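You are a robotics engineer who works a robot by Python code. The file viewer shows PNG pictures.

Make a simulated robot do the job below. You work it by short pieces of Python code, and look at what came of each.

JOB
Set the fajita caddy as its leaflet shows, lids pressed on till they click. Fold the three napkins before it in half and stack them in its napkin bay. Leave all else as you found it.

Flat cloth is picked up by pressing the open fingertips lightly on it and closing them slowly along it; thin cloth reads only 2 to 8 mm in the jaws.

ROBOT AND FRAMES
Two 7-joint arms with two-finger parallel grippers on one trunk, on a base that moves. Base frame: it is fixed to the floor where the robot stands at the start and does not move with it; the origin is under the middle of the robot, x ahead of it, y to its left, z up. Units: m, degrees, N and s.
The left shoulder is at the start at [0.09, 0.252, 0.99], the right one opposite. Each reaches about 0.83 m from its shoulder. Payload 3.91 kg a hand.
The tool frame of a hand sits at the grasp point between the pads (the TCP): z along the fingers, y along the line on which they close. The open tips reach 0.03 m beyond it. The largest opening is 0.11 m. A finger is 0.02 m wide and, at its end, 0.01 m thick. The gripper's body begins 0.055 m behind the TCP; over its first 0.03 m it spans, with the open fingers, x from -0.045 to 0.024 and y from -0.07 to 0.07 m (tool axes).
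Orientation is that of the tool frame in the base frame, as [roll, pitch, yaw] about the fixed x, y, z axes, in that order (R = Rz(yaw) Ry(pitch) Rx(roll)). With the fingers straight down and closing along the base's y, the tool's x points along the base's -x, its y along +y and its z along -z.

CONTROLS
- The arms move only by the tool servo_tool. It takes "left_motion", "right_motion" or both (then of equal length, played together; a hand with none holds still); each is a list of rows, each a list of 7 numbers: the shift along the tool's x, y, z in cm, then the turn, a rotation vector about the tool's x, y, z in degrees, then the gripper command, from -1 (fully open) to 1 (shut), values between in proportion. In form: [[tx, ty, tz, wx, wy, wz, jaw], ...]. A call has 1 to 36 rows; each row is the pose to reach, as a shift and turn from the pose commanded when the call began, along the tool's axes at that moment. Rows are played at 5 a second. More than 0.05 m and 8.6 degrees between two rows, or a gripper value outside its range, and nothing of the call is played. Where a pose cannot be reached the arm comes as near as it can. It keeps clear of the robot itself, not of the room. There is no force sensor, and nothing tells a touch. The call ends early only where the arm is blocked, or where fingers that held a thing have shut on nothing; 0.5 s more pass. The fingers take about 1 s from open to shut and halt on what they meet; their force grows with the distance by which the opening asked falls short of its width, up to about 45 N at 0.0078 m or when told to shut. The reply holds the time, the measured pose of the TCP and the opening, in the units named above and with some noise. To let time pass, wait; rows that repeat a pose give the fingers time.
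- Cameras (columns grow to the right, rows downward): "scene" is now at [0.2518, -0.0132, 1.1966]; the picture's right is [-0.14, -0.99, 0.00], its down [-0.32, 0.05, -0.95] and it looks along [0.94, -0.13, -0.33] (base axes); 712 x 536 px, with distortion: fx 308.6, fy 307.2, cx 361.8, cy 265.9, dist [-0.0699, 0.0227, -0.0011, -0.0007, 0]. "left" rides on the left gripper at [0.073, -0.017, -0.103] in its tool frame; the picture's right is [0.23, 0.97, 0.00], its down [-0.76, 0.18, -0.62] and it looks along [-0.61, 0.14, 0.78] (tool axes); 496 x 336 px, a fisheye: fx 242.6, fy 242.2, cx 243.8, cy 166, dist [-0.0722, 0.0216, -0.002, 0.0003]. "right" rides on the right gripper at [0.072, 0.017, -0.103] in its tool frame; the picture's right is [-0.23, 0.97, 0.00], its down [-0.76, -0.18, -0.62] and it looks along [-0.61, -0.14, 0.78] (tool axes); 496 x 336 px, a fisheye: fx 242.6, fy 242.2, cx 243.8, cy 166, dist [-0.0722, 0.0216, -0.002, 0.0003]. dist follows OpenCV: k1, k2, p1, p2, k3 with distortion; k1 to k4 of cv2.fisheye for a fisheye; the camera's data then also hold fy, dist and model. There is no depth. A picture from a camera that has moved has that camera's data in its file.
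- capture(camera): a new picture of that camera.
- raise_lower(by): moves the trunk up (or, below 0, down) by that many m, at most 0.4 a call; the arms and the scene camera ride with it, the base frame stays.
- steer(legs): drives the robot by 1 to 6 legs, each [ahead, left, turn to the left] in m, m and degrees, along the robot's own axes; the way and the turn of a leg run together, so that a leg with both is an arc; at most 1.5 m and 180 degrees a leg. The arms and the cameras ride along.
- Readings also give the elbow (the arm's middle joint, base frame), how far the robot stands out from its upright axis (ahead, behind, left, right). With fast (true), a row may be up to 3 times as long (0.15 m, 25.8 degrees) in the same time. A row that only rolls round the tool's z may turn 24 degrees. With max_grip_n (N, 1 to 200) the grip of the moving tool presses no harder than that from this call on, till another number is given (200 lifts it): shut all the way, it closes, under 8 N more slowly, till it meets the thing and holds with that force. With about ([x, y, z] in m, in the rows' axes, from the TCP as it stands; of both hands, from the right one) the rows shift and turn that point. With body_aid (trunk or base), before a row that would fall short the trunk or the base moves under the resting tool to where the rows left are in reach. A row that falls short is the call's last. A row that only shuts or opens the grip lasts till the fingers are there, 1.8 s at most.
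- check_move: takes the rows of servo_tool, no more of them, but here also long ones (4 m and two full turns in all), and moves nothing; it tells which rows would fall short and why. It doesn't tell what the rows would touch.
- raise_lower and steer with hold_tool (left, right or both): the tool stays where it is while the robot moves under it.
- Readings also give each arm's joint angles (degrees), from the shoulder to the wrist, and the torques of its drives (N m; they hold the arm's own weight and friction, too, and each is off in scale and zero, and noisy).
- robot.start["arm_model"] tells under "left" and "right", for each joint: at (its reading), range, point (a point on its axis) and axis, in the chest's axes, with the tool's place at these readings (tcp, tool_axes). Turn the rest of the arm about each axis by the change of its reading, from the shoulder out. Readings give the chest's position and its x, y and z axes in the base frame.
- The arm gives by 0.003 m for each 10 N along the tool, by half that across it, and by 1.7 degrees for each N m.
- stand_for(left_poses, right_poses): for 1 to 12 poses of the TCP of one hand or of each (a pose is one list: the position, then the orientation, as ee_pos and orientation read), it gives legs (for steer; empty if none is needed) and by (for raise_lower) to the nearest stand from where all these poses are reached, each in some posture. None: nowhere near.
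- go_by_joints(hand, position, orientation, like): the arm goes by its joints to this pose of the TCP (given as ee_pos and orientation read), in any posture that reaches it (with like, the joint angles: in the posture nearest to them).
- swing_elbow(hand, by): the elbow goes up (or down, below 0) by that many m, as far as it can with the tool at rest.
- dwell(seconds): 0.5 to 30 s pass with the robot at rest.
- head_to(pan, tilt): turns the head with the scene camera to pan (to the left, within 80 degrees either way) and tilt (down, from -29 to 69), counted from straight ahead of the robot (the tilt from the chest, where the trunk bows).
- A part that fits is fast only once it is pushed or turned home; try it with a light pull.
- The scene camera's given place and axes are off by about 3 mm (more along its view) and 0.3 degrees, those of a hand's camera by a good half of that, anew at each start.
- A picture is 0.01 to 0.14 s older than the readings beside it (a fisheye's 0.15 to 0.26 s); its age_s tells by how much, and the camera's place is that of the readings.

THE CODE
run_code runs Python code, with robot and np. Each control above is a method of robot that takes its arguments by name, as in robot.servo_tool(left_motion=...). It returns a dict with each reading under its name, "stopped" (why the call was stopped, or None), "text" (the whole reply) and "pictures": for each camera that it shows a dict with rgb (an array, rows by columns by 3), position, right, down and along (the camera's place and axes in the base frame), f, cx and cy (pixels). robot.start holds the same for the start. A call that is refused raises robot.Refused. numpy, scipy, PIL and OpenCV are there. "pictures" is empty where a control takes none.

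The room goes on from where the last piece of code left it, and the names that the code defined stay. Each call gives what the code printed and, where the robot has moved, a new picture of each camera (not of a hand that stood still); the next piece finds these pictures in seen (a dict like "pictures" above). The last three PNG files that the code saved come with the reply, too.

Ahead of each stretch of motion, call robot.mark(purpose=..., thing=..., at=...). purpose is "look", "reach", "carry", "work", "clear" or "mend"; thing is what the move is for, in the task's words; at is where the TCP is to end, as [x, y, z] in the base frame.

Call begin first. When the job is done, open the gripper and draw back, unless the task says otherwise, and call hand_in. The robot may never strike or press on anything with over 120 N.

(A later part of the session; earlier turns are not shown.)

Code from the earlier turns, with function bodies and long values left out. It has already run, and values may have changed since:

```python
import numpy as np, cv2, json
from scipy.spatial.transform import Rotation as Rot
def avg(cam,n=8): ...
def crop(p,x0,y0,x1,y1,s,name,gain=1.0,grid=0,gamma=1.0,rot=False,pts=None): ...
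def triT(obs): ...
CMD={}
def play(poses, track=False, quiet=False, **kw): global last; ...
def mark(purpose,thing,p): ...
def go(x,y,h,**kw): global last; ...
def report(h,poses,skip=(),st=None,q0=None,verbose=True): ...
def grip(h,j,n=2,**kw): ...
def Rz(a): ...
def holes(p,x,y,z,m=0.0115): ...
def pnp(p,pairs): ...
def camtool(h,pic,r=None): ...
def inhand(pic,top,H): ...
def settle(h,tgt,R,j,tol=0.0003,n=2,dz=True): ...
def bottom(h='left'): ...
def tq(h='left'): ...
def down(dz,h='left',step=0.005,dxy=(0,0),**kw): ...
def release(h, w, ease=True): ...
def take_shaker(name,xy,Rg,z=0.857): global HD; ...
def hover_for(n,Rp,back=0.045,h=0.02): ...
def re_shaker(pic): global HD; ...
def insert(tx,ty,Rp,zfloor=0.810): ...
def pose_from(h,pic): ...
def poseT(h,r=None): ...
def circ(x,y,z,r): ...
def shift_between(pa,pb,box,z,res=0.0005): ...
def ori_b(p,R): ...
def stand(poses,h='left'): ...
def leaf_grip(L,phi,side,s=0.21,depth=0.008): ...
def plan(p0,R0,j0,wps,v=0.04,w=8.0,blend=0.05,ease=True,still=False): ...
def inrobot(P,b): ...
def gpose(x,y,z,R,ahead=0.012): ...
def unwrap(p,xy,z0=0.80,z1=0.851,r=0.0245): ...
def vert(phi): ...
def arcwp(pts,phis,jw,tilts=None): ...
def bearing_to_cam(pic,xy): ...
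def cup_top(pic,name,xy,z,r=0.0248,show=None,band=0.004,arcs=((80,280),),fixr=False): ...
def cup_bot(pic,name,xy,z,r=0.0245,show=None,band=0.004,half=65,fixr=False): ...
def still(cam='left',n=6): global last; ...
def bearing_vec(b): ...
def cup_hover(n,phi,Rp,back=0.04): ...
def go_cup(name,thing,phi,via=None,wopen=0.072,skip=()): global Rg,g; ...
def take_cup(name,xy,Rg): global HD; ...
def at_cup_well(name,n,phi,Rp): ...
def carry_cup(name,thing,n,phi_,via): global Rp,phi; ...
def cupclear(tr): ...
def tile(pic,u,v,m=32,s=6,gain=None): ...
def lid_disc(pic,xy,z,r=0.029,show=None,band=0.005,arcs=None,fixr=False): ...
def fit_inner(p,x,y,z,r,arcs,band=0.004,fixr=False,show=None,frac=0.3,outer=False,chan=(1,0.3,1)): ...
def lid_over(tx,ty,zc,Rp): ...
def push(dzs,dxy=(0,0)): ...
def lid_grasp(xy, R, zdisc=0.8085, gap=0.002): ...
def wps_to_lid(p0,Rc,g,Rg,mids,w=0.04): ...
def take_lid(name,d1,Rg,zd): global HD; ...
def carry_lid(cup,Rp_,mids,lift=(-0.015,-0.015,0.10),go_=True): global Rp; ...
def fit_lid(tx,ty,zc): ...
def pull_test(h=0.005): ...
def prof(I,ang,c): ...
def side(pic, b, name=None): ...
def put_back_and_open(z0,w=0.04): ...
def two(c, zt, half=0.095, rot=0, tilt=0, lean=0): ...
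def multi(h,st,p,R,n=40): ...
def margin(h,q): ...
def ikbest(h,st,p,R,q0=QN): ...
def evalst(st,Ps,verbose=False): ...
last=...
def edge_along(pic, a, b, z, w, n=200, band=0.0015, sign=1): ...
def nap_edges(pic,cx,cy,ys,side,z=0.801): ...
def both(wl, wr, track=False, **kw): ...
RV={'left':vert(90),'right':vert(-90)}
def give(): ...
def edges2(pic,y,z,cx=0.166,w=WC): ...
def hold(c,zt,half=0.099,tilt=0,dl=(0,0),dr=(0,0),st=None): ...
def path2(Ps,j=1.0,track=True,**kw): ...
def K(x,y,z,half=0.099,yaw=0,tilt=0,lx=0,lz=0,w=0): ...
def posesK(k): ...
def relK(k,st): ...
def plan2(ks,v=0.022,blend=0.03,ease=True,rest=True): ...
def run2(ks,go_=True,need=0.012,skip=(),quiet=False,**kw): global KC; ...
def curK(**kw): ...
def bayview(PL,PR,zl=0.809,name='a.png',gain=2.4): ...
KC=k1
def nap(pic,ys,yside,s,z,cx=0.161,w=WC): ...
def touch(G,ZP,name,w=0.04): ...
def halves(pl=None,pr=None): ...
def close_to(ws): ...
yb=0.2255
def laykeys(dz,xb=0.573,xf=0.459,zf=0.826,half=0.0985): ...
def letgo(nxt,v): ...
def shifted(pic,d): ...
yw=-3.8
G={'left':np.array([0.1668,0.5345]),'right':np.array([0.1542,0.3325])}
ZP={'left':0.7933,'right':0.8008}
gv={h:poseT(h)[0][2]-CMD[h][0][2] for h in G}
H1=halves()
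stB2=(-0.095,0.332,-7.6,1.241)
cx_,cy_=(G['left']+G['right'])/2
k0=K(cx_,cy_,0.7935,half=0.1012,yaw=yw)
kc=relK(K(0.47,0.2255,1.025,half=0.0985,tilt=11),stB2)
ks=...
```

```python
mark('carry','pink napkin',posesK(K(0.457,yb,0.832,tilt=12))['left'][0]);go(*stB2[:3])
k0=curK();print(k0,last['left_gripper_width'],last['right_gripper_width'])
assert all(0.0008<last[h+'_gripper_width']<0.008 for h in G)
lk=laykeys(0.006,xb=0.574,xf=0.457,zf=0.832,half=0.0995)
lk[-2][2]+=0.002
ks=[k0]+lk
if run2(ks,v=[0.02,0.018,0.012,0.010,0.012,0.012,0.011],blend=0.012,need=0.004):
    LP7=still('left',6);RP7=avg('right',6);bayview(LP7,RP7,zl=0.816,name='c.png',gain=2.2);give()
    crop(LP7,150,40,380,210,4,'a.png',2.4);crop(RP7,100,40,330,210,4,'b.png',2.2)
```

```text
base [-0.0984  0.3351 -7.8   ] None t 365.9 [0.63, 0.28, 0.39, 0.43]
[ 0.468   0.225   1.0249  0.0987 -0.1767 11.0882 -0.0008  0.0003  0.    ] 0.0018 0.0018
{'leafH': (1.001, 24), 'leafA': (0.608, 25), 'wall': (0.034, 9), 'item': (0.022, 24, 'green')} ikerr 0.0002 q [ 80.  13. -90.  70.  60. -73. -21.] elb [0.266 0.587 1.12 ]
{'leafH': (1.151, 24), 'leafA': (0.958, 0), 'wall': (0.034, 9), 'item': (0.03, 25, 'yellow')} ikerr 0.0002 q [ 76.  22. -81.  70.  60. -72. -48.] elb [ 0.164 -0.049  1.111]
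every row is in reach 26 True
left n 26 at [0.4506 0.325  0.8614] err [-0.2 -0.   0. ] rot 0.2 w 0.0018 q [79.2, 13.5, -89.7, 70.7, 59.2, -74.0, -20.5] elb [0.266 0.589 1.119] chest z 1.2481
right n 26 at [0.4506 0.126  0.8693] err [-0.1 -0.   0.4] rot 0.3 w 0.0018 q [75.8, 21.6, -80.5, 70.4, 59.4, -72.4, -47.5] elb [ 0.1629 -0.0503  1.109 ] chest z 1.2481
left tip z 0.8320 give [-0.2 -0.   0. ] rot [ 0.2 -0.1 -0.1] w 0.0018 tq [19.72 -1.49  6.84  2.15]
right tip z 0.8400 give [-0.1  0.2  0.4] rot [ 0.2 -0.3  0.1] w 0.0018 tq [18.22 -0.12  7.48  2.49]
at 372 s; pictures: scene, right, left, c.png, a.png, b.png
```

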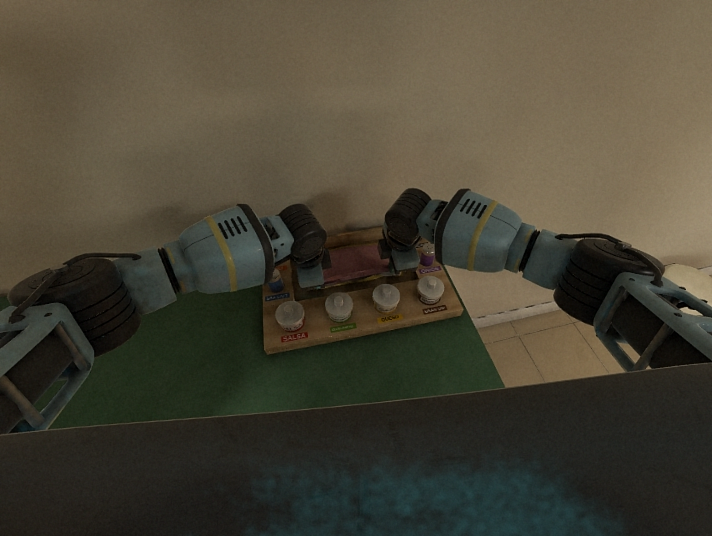

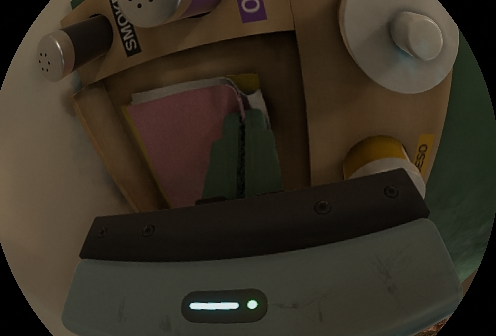

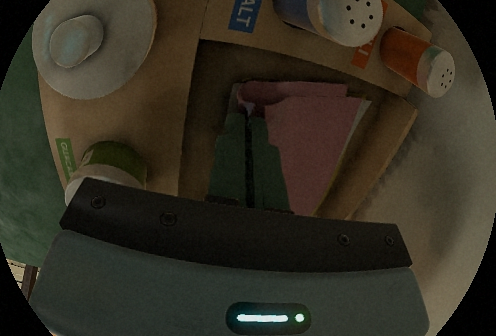

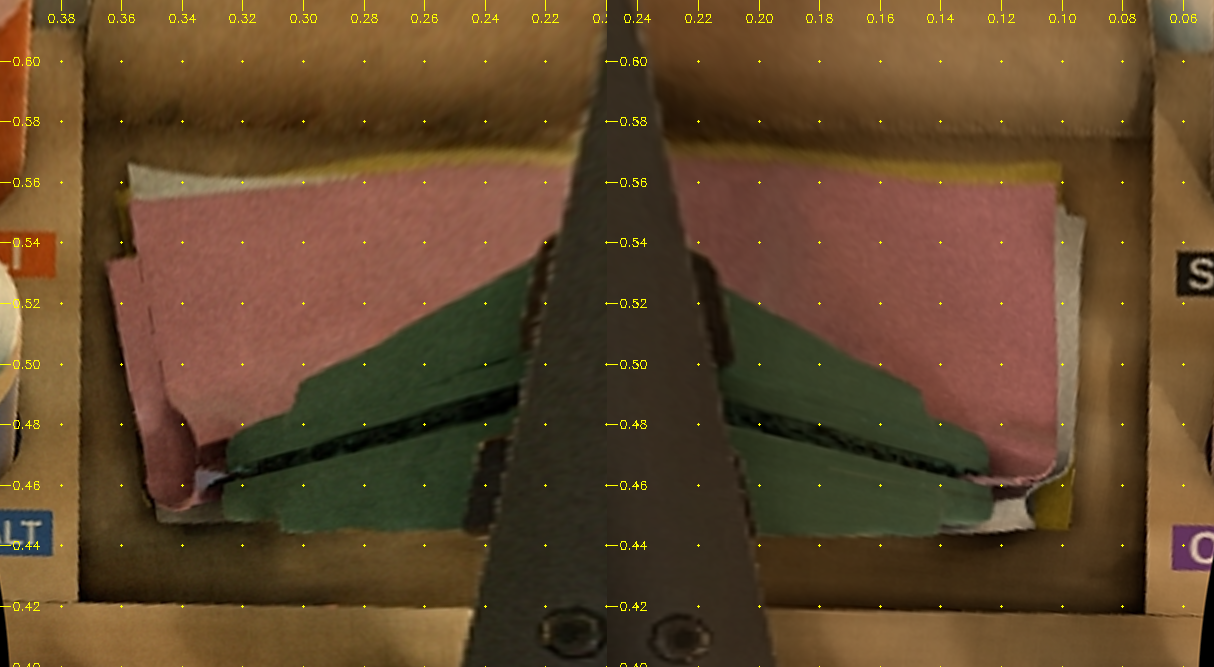

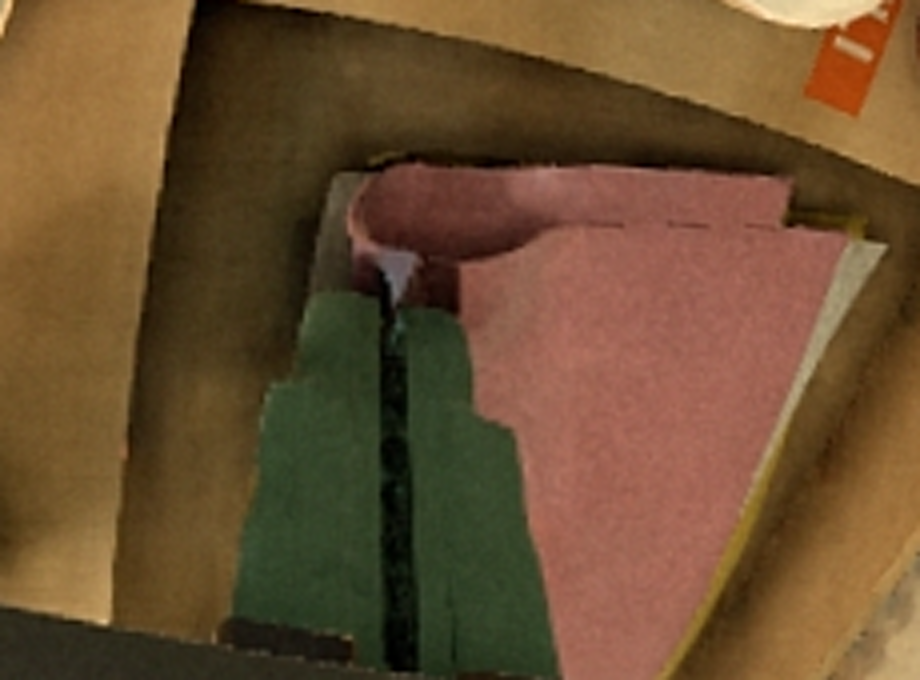

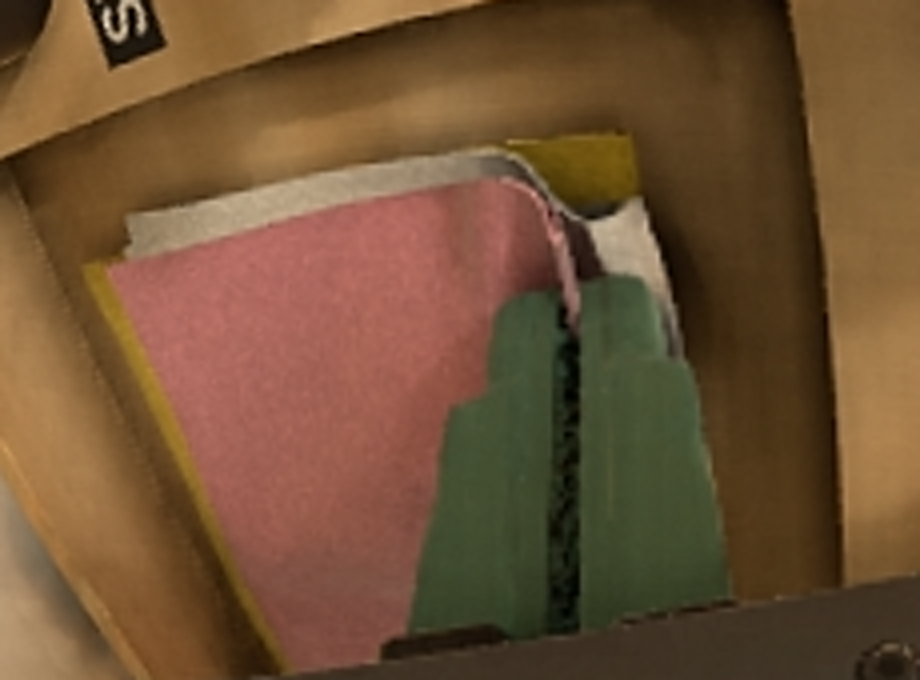

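```python
mark('work','pink napkin',CMD['left'][0]-[0.012,0,0])
k1=KC.copy();k1[6]=-0.012;k1[7]=0.001
tr=plan2([KC,k1],v=0.005,ease=False);report('left',tr['left']);play({'left':tr['left']},track=True);KC=k1
LP8=still('left',8);RP8=avg('right',6);bayview(LP8,RP8,zl=0.816,name='c.png',gain=2.2);crop(LP8,170,50,400,210,4,'a.png',2.6)
```

```text
{'leafH': (0.991, 0), 'leafA': (0.609, 1), 'wall': (0.154, 1), 'item': (0.023, 1, 'green')} ikerr 0.0001 q [ 79.  14. -90.  74.  59. -75. -18.] elb [0.265 0.594 1.118]
left n 2 at [0.4391 0.3255 0.8627] err [0.4 0.5 0.3] rot 0.2 w 0.0018 q [78.9, 14.6, -89.9, 74.1, 58.4, -74.9, -18.3] elb [0.2647 0.5953 1.118 ] chest z 1.2481
at 373 s; pictures: scene, left, c.png, a.png
```

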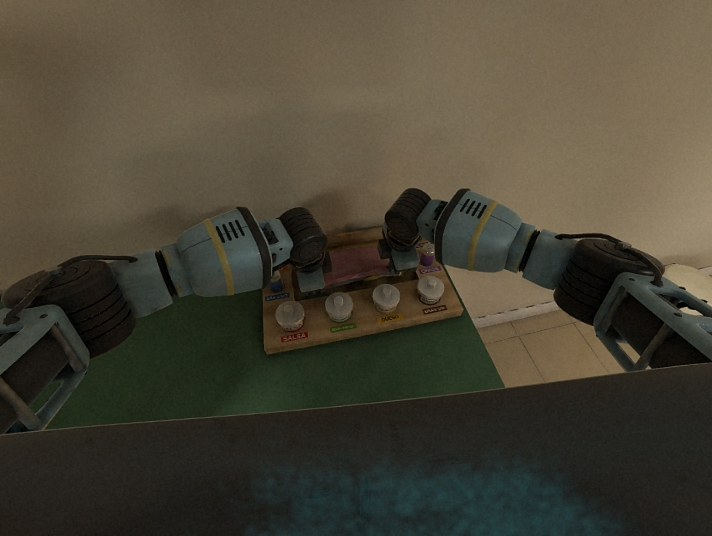

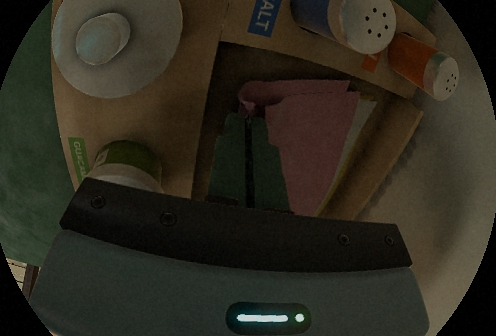

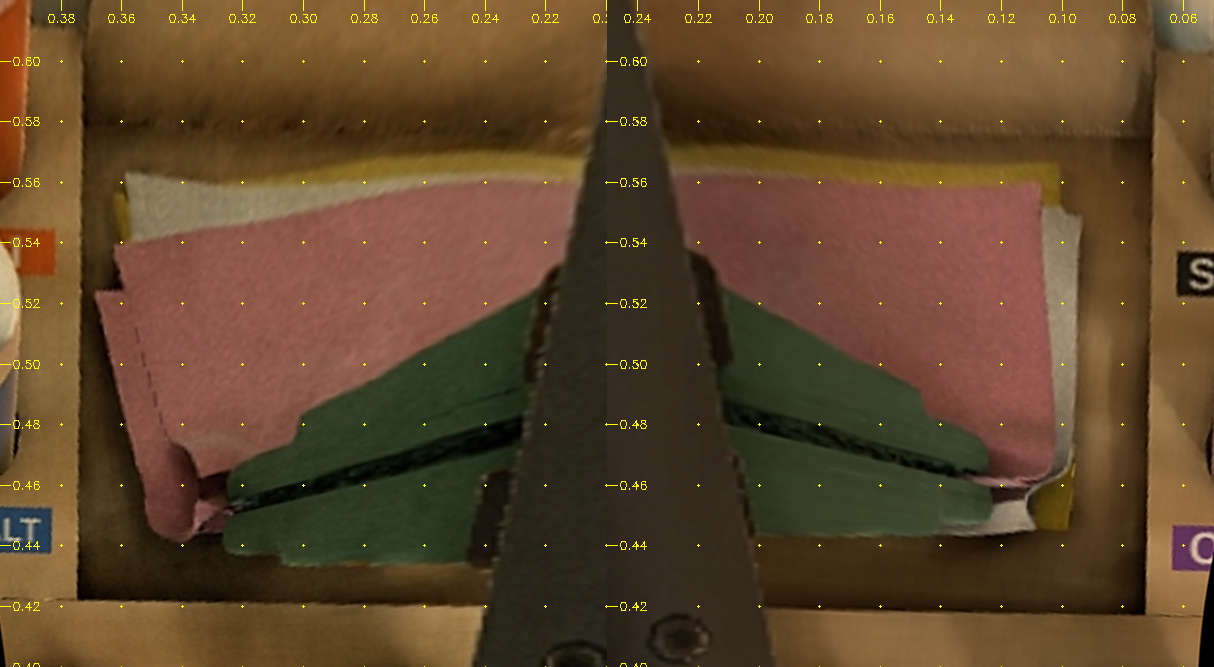

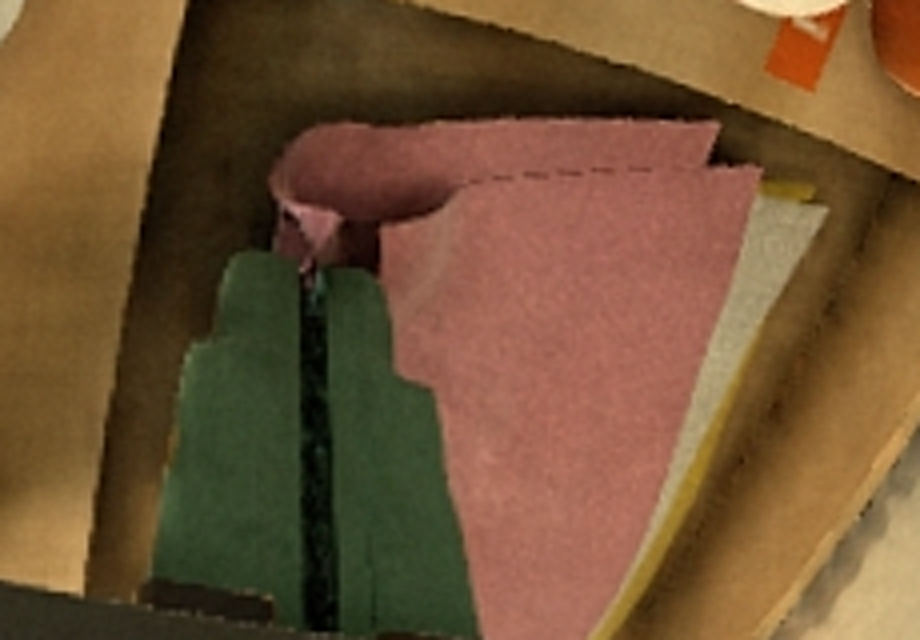

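```python
k1=KC.copy();k1[6]=0.005;k1[7]=0.004
mark('work','pink napkin',posesK(k1)['left'][0])
tr=plan2([KC,k1],v=0.005,ease=False);report('left',tr['left']);play({'left':tr['left']},track=True);KC=k1
LP8=still('left',8);RP8=avg('right',6);bayview(LP8,RP8,zl=0.816,name='c.png',gain=2.2);crop(LP8,170,50,400,210,4,'a.png',2.6)
```

```text
{'leafH': (1.006, 1), 'leafA': (0.609, 1), 'wall': (0.137, 1), 'item': (0.026, 0, 'green')} ikerr 0.0 q [ 80.  13. -89.  69.  60. -74. -22.] elb [0.267 0.586 1.121]
left n 2 at [0.4559 0.3249 0.8652] err [ 0.1 -0.1 -0.1] rot 0.2 w 0.0018 q [79.4, 13.1, -89.1, 69.5, 59.5, -74.2, -21.6] elb [0.2658 0.5867 1.12  ] chest z 1.2481
at 375 s; pictures: scene, left, c.png, a.png
```

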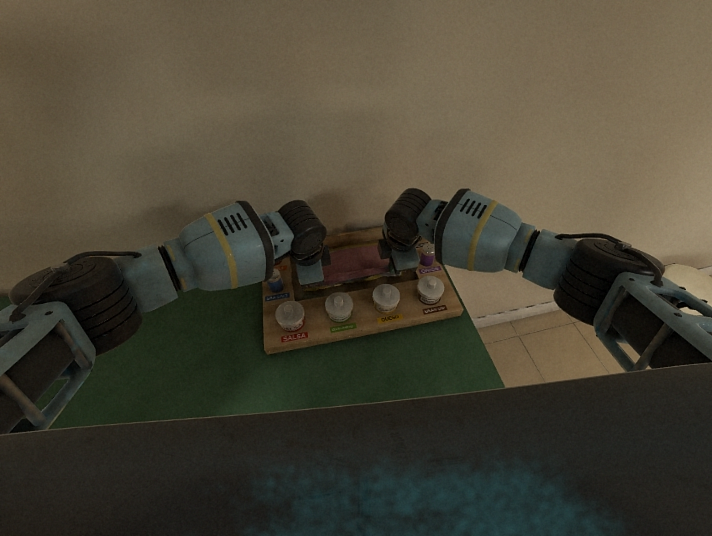

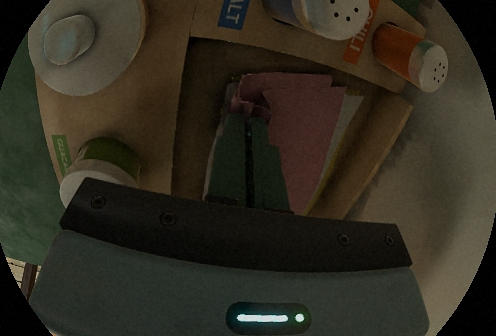

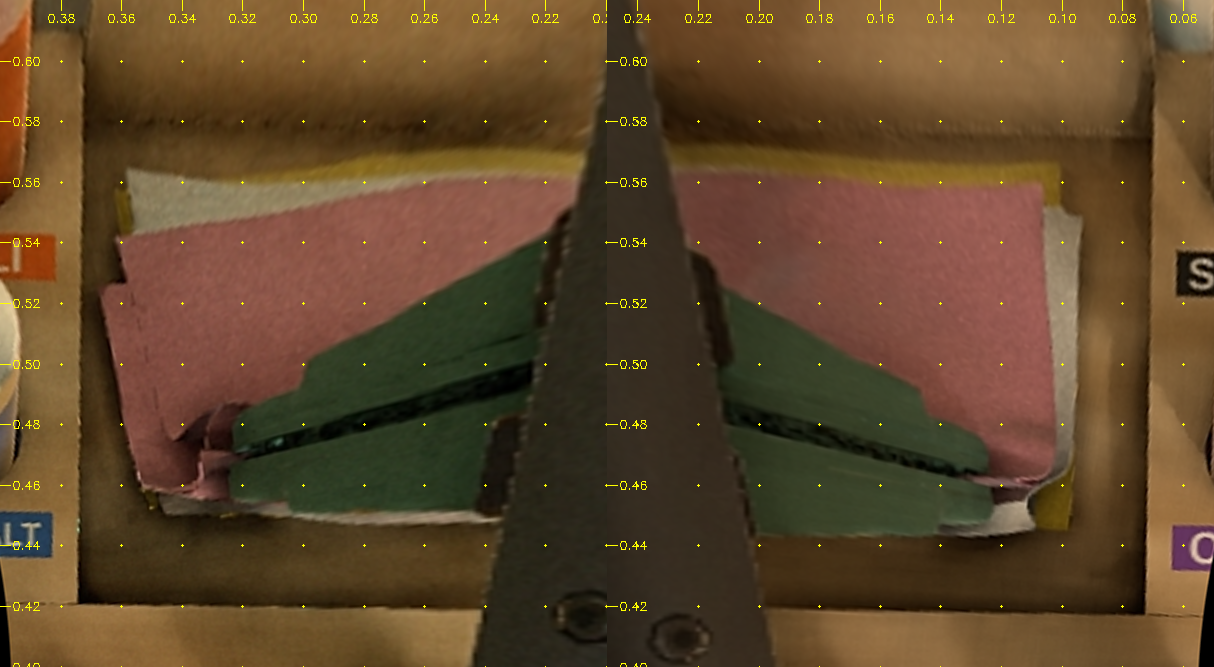

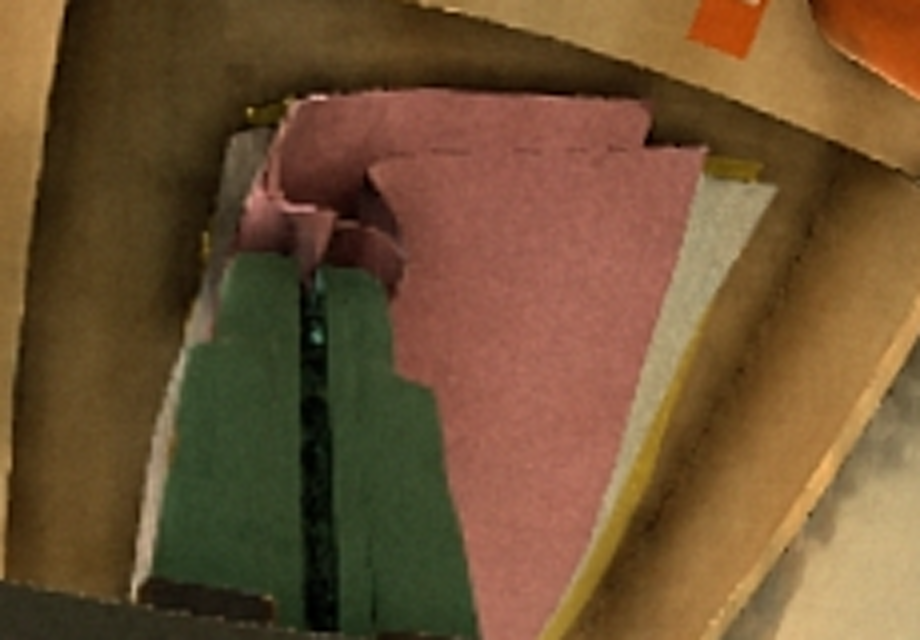

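```python
y2=0.2245;hf=0.0998
ks=[KC,K(0.470,y2,0.858,half=hf,tilt=13,lx=-0.004),K(0.515,y2,0.905,half=hf,tilt=14,lx=-0.004,lz=-0.004),K(0.560,y2,0.953,half=hf,tilt=16,lz=-0.010),K(0.577,y2,0.945,half=hf,tilt=16,lz=-0.014),K(0.578,y2,0.931,half=hf,tilt=16,lz=-0.015),
    K(0.561,y2,0.916,half=hf,tilt=16,lz=-0.015),K(0.521,y2,0.879,half=hf,tilt=14,lz=-0.014,lx=0.002),K(0.486,y2,0.849,half=hf,tilt=13,lz=-0.009,lx=0.008),K(0.460,y2,0.832,half=hf,tilt=12,lz=0,lx=0.014)]
mark('mend','pink napkin',posesK(ks[-1])['left'][0])
if run2(ks,v=[0.012,0.015,0.015,0.010,0.008,0.010,0.012,0.012,0.011],blend=0.008,need=0.004):
    LP7=still('left',6);RP7=avg('right',6);bayview(LP7,RP7,zl=0.816,name='c.png',gain=2.2);give()
    crop(LP7,150,40,380,210,4,'a.png',2.4);crop(RP7,100,40,330,210,4,'b.png',2.2)
```

```text
{'leafH': (1.007, 0), 'leafA': (0.609, 31), 'wall': (0.029, 14), 'item': (0.024, 30, 'green')} ikerr 0.0002 q [ 79.  11. -89.  65.  60. -73. -24.] elb [0.266 0.577 1.12 ]
{'leafH': (1.153, 0), 'leafA': (0.96, 31), 'wall': (0.029, 14), 'item': (0.03, 30, 'brown')} ikerr 0.0002 q [ 76.  21. -80.  69.  60. -73. -48.] elb [ 0.165 -0.048  1.111]
every row is in reach 32 True
left n 32 at [0.4681 0.3247 0.8615] err [0.3 0.4 0.2] rot 0.2 w 0.0018 q [79.8, 11.8, -89.3, 65.6, 60.4, -72.8, -23.8] elb [0.2672 0.579  1.1211] chest z 1.2477
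right n 32 at [0.4534 0.1252 0.8693] err [-0.3  0.5  0.5] rot 0.2 w 0.0018 q [75.9, 21.2, -80.2, 69.6, 59.3, -72.6, -47.9] elb [ 0.164  -0.0487  1.1089] chest z 1.2477
left tip z 0.8321 give [0.3 0.6 0.1] rot [ 0.1 -0.2  0.1] w 0.0018 tq [19.93 -0.42  5.83  1.86]
right tip z 0.8400 give [-0.3  0.7  0.5] rot [-0.1 -0.2 -0. ] w 0.0018 tq [18.09  0.45  7.39  2.36]
at 382 s; pictures: scene, left, c.png, a.png, b.png
```

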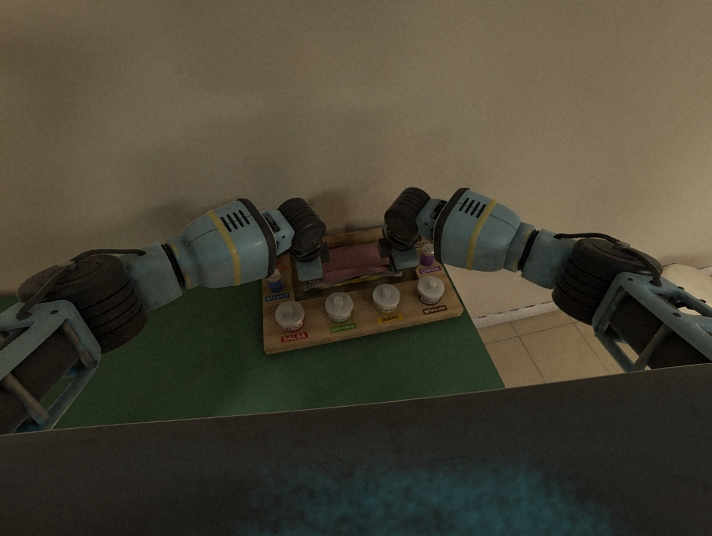

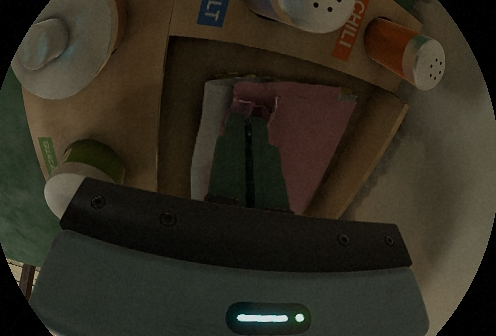

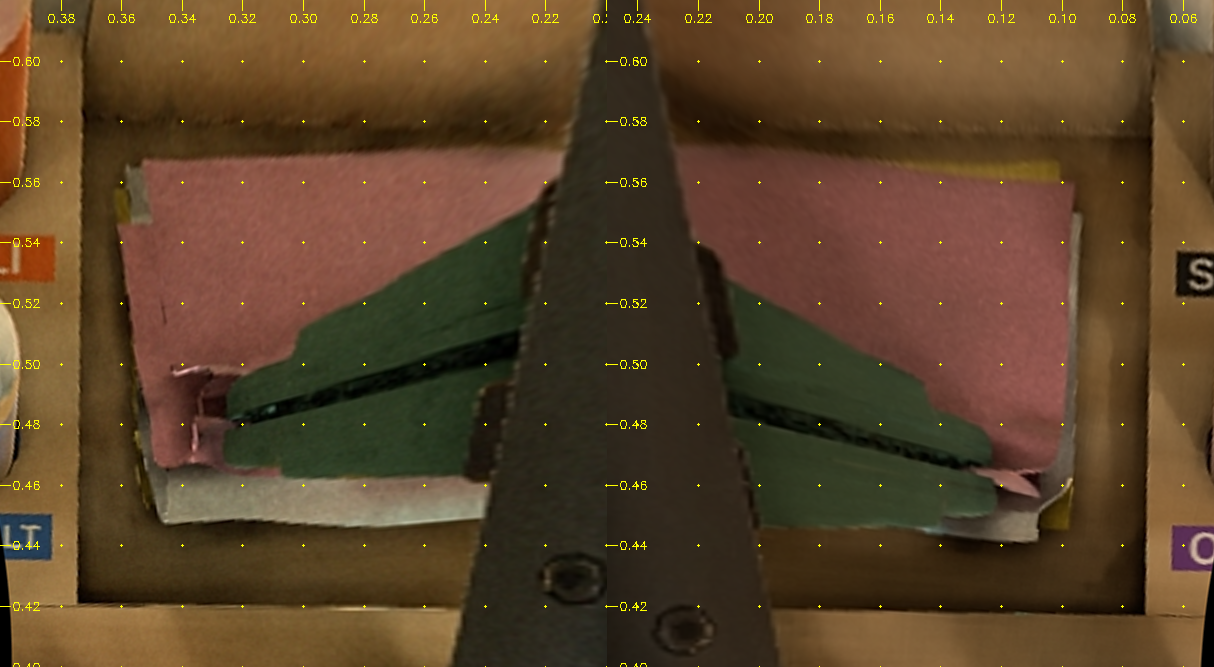

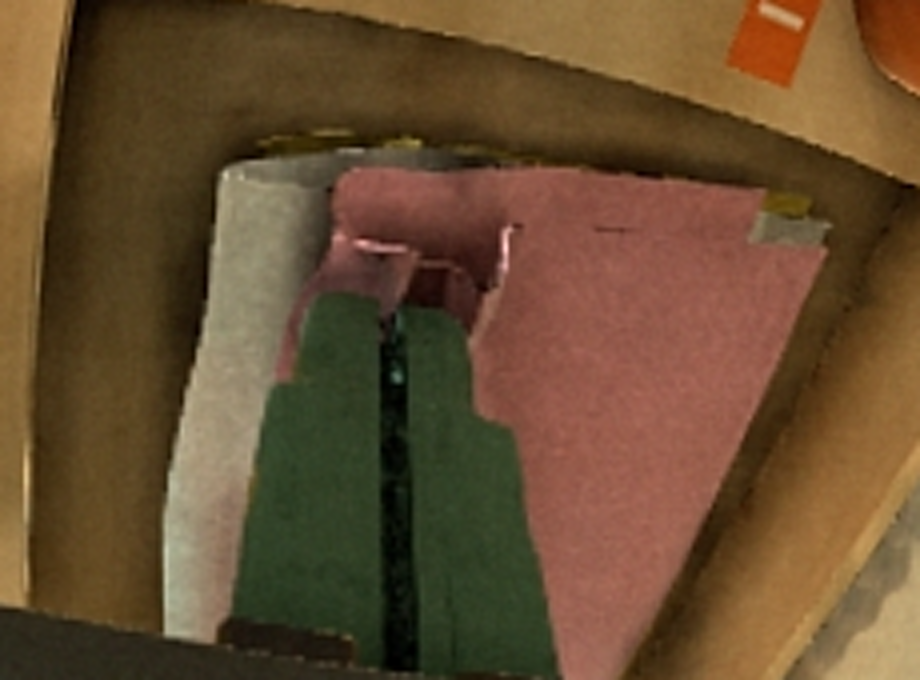

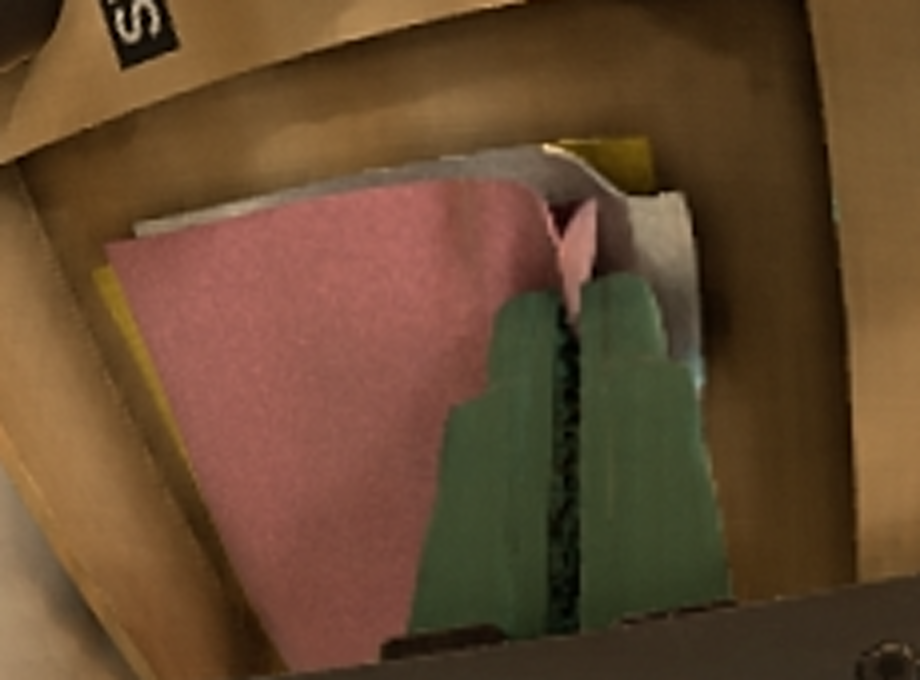

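```python
k1=KC.copy();k1[6]=0.004;k1[7]=0.001;k2=k1.copy();k2[8]=0.024
mark('clear','pink napkin',posesK(k1)['left'][0])
tr=plan2([KC,k1],v=0.004,ease=False)
for h in tr: tr[h]+=[posesK(k2)[h]]
play(tr,track=True);KC=k2
LP8=still('left',8);RP8=avg('right',6);bayview(LP8,RP8,zl=0.816,name='c.png',gain=2.2);crop(LP8,170,50,400,210,4,'a.png',2.6);crop(RP8,100,40,330,210,4,'b.png',2.2)
```

```text
left n 3 at [0.4575 0.326  0.862 ] err [-0.2  1.7 -0.3] rot 0.3 w 0.0238 q [79.6, 12.9, -89.4, 68.6, 60.0, -73.9, -22.0] elb [0.267  0.5849 1.12  ] chest z 1.2477
right n 3 at [0.4536 0.1251 0.8691] err [-0.2  0.4  0.3] rot 0.2 w 0.0238 q [75.9, 21.2, -80.2, 69.5, 59.3, -72.6, -48.0] elb [ 0.1646 -0.0476  1.109 ] chest z 1.2477
at 384 s; pictures: scene, right, left, c.png, a.png, b.png
```

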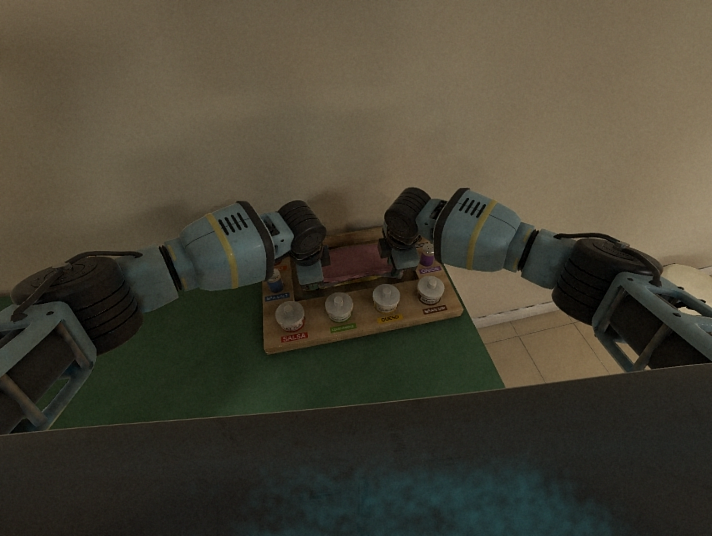

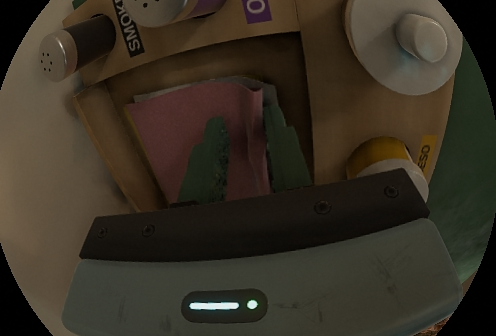

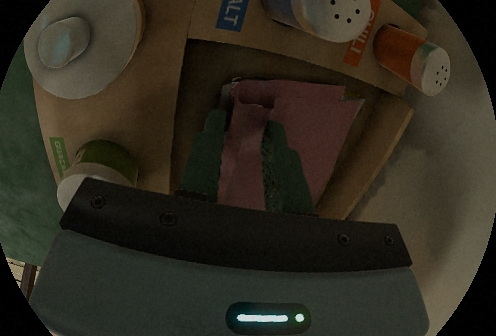

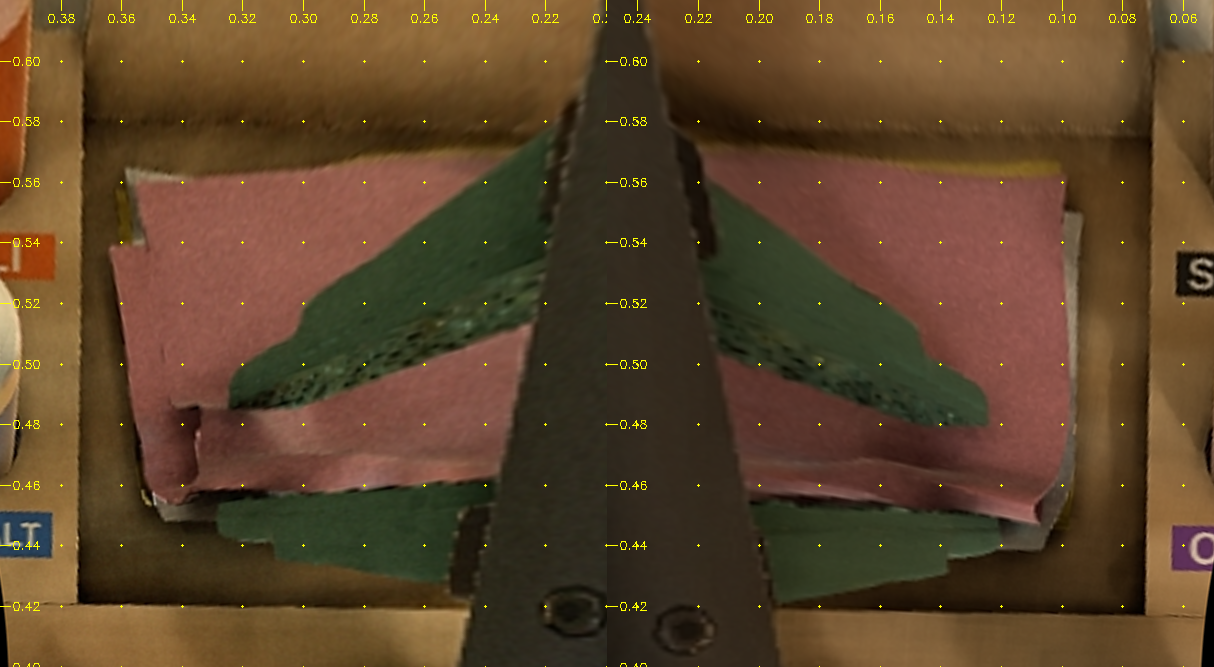

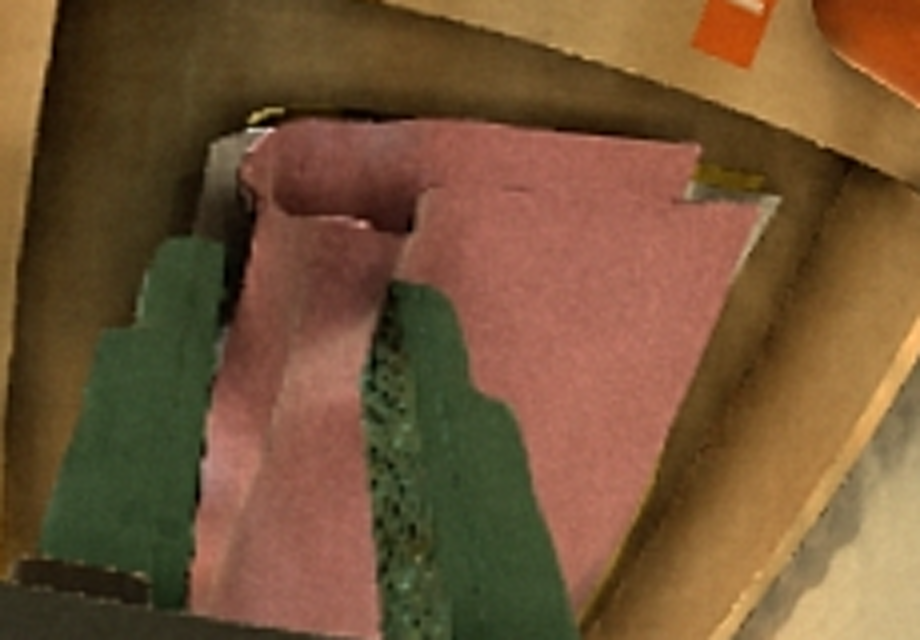

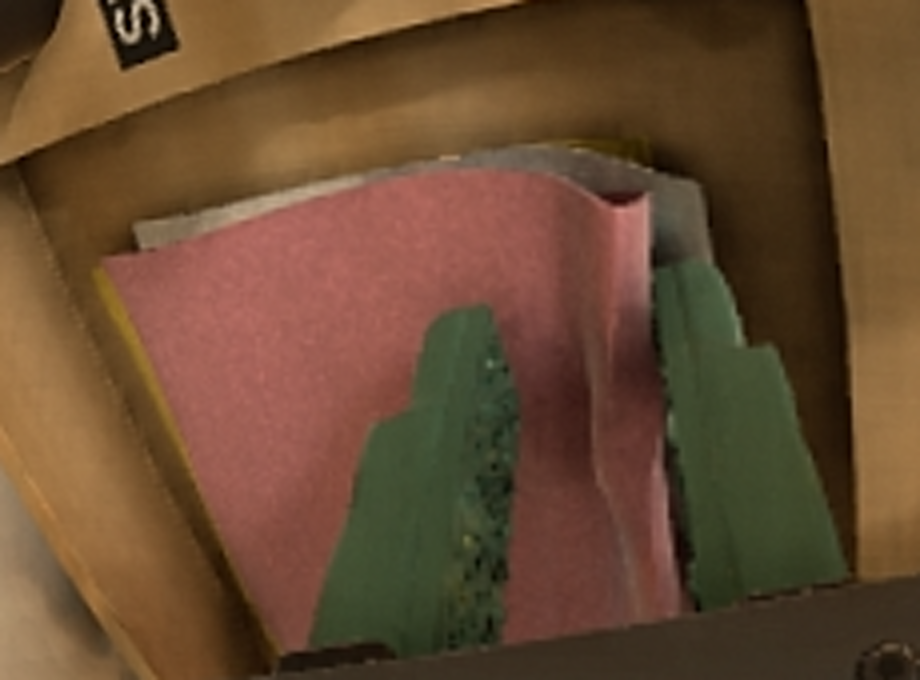

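```python
k2=KC.copy();k2[0]-=0.013;k2[6]=0.0;k3=k2.copy();k3[2]+=0.025;k3[5]=10
k4=K(0.45,0.2245,0.90,half=0.1,tilt=10,w=0.024)
mark('clear','pink napkin',posesK(k4)['left'][0])
if run2([KC,k2,k3,k4],v=[0.005,0.012,0.02],blend=0.005,need=0.004):
    LP9=still('left',10);RP9=avg('right',10);SP9=avg('scene',10);bayview(LP9,RP9,zl=0.818,name='c.png',gain=2.2);crop(LP9,170,20,380,210,4,'a.png',2.6);crop(RP9,110,20,330,210,4,'b.png',2.2)
```

```text
{'leafH': (0.995, 3), 'leafA': (0.609, 0), 'wall': (0.137, 0), 'item': (0.023, 2, 'green')} ikerr 0.0001 q [ 85.  16. -86.  77.  65. -82. -20.] elb [0.277 0.6   1.15 ]
{'leafH': (1.146, 3), 'leafA': (0.959, 0), 'wall': (0.14, 0), 'item': (0.03, 2, 'brown')} ikerr 0.0001 q [ 81.  24. -78.  77.  64. -82. -46.] elb [ 0.169 -0.065  1.139]
every row is in reach 10 True
left n 10 at [0.4447 0.3252 0.93  ] err [-0.1  0.7  0.4] rot 0.2 w 0.0238 q [84.9, 15.9, -86.9, 77.5, 65.2, -81.8, -19.2] elb [0.2763 0.6016 1.151 ] chest z 1.2479
right n 10 at [0.4442 0.1248 0.9376] err [-0.6  0.3  0.5] rot 0.1 w 0.0238 q [81.3, 24.2, -78.5, 77.0, 64.6, -81.3, -45.9] elb [ 0.1691 -0.0662  1.1401] chest z 1.2479
at 387 s; pictures: scene, right, left, c.png, a.png, b.png
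```

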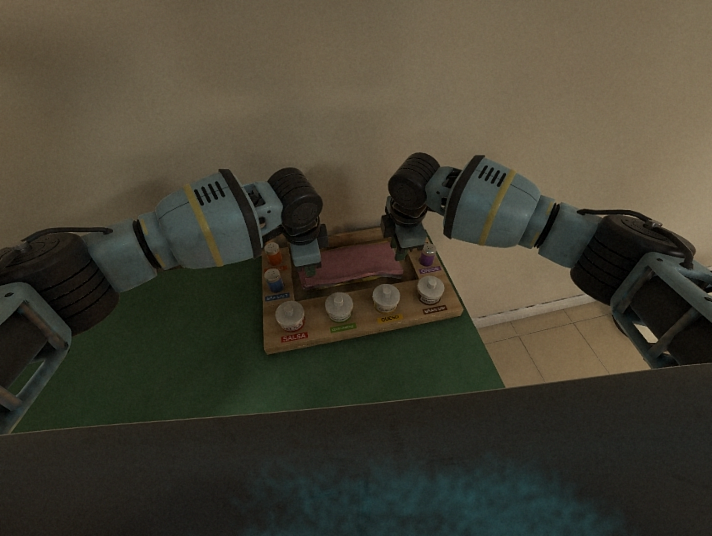

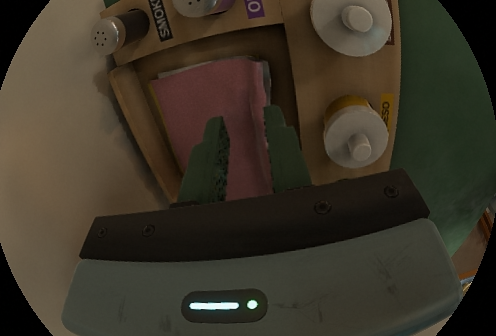

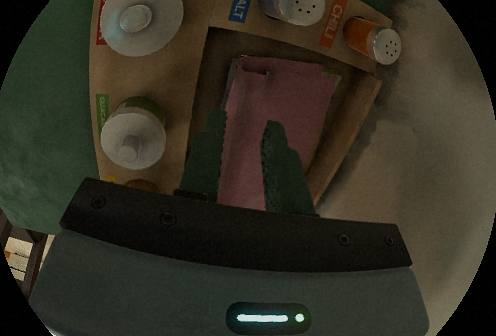

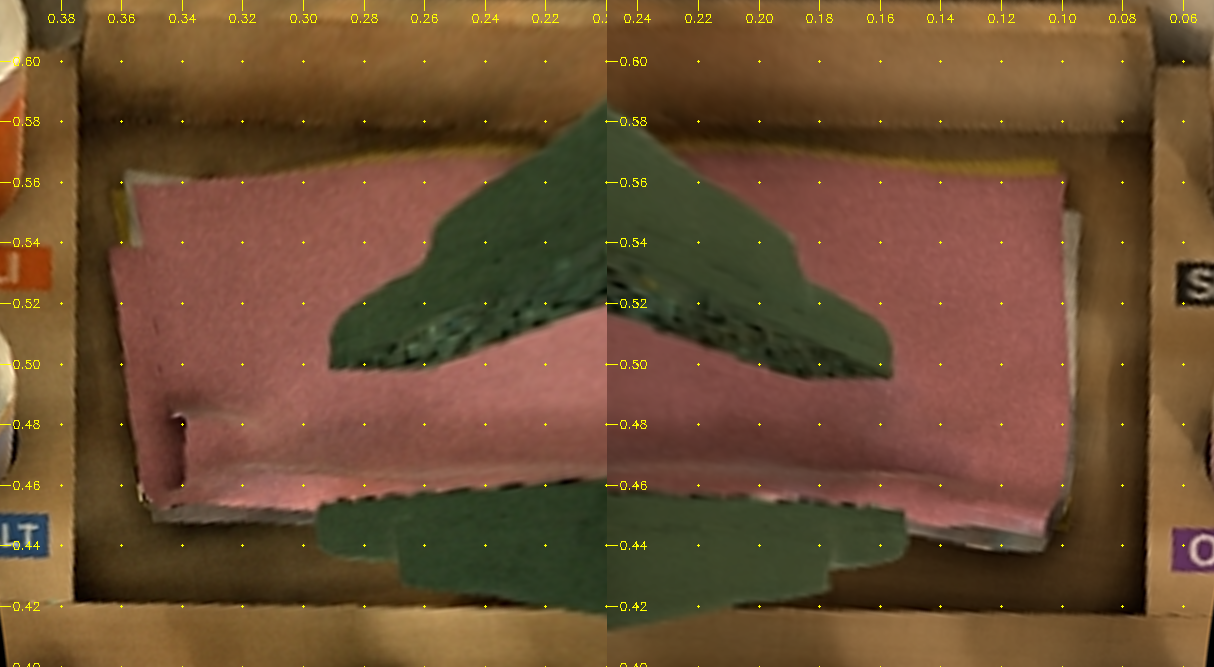

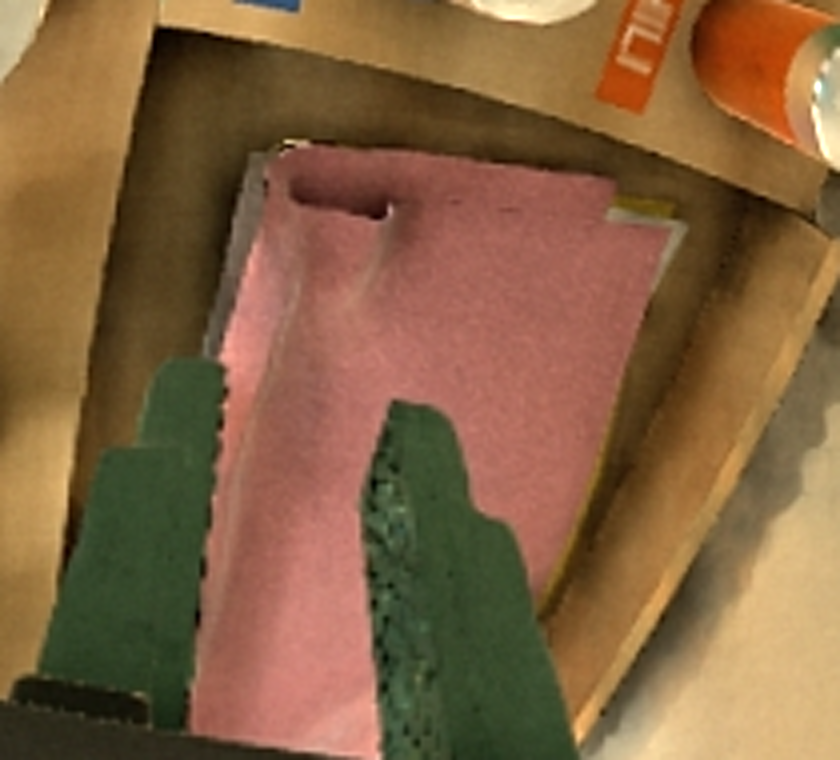

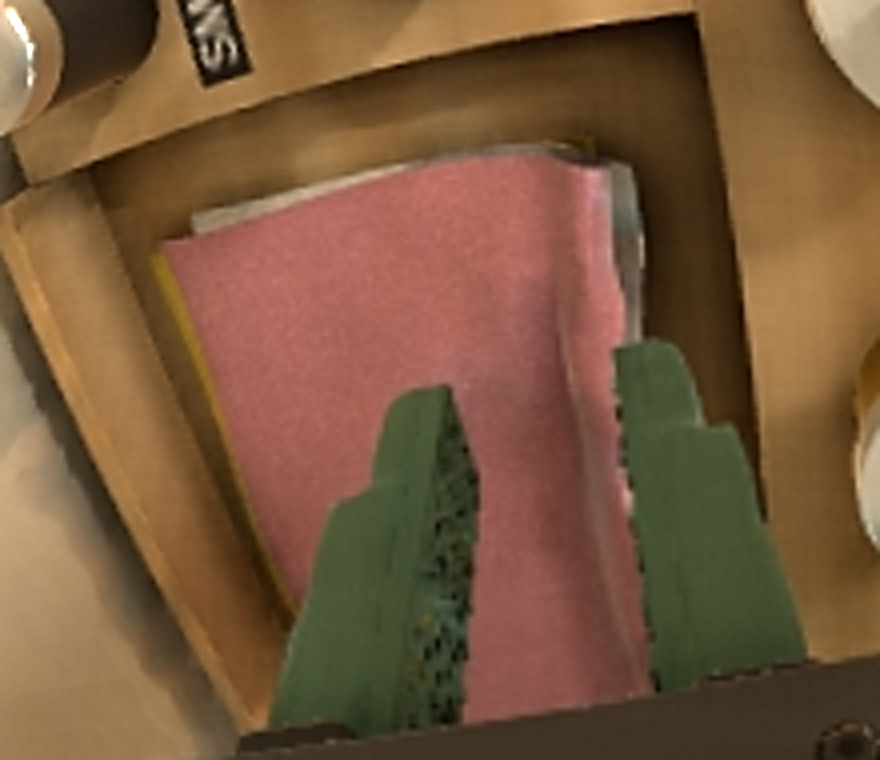

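```python
crop(SP9,270,220,430,320,7,'a.png',2.2,10)
# same features in the low and the high picture of the left camera
for nm,a,b in (('pleat top',(170+408/4,50+232/4),(170+384/4,20+218/4)),('top corner',(170+760/4,50+205/4),(170+672/4,20+227/4)),('lower corner',(170+698/4,50+145/4),(170+615/4,20+178/4)),('front crease',(170+285/4,50+213/4),(170+297/4,20+203/4))):
    print(nm,triT([(LP8,a[0]-.5,a[1]-.5),(LP9,b[0]-.5,b[1]-.5)]))
crop(LP9,215,40,345,110,9,'b.png',2.8,10)
```

```text
pleat top (array([0.4739, 0.346 , 0.8416]), array([0.0002, 0.0002]))
top corner (array([0.5615, 0.3556, 0.8143]), array([0.0005, 0.0005]))
lower corner (array([0.5397, 0.3638, 0.8139]), array([0.0004, 0.0004]))
front crease (array([0.4559, 0.3452, 0.8393]), array([0., 0.]))
at 387 s; pictures: a.png, b.png
```

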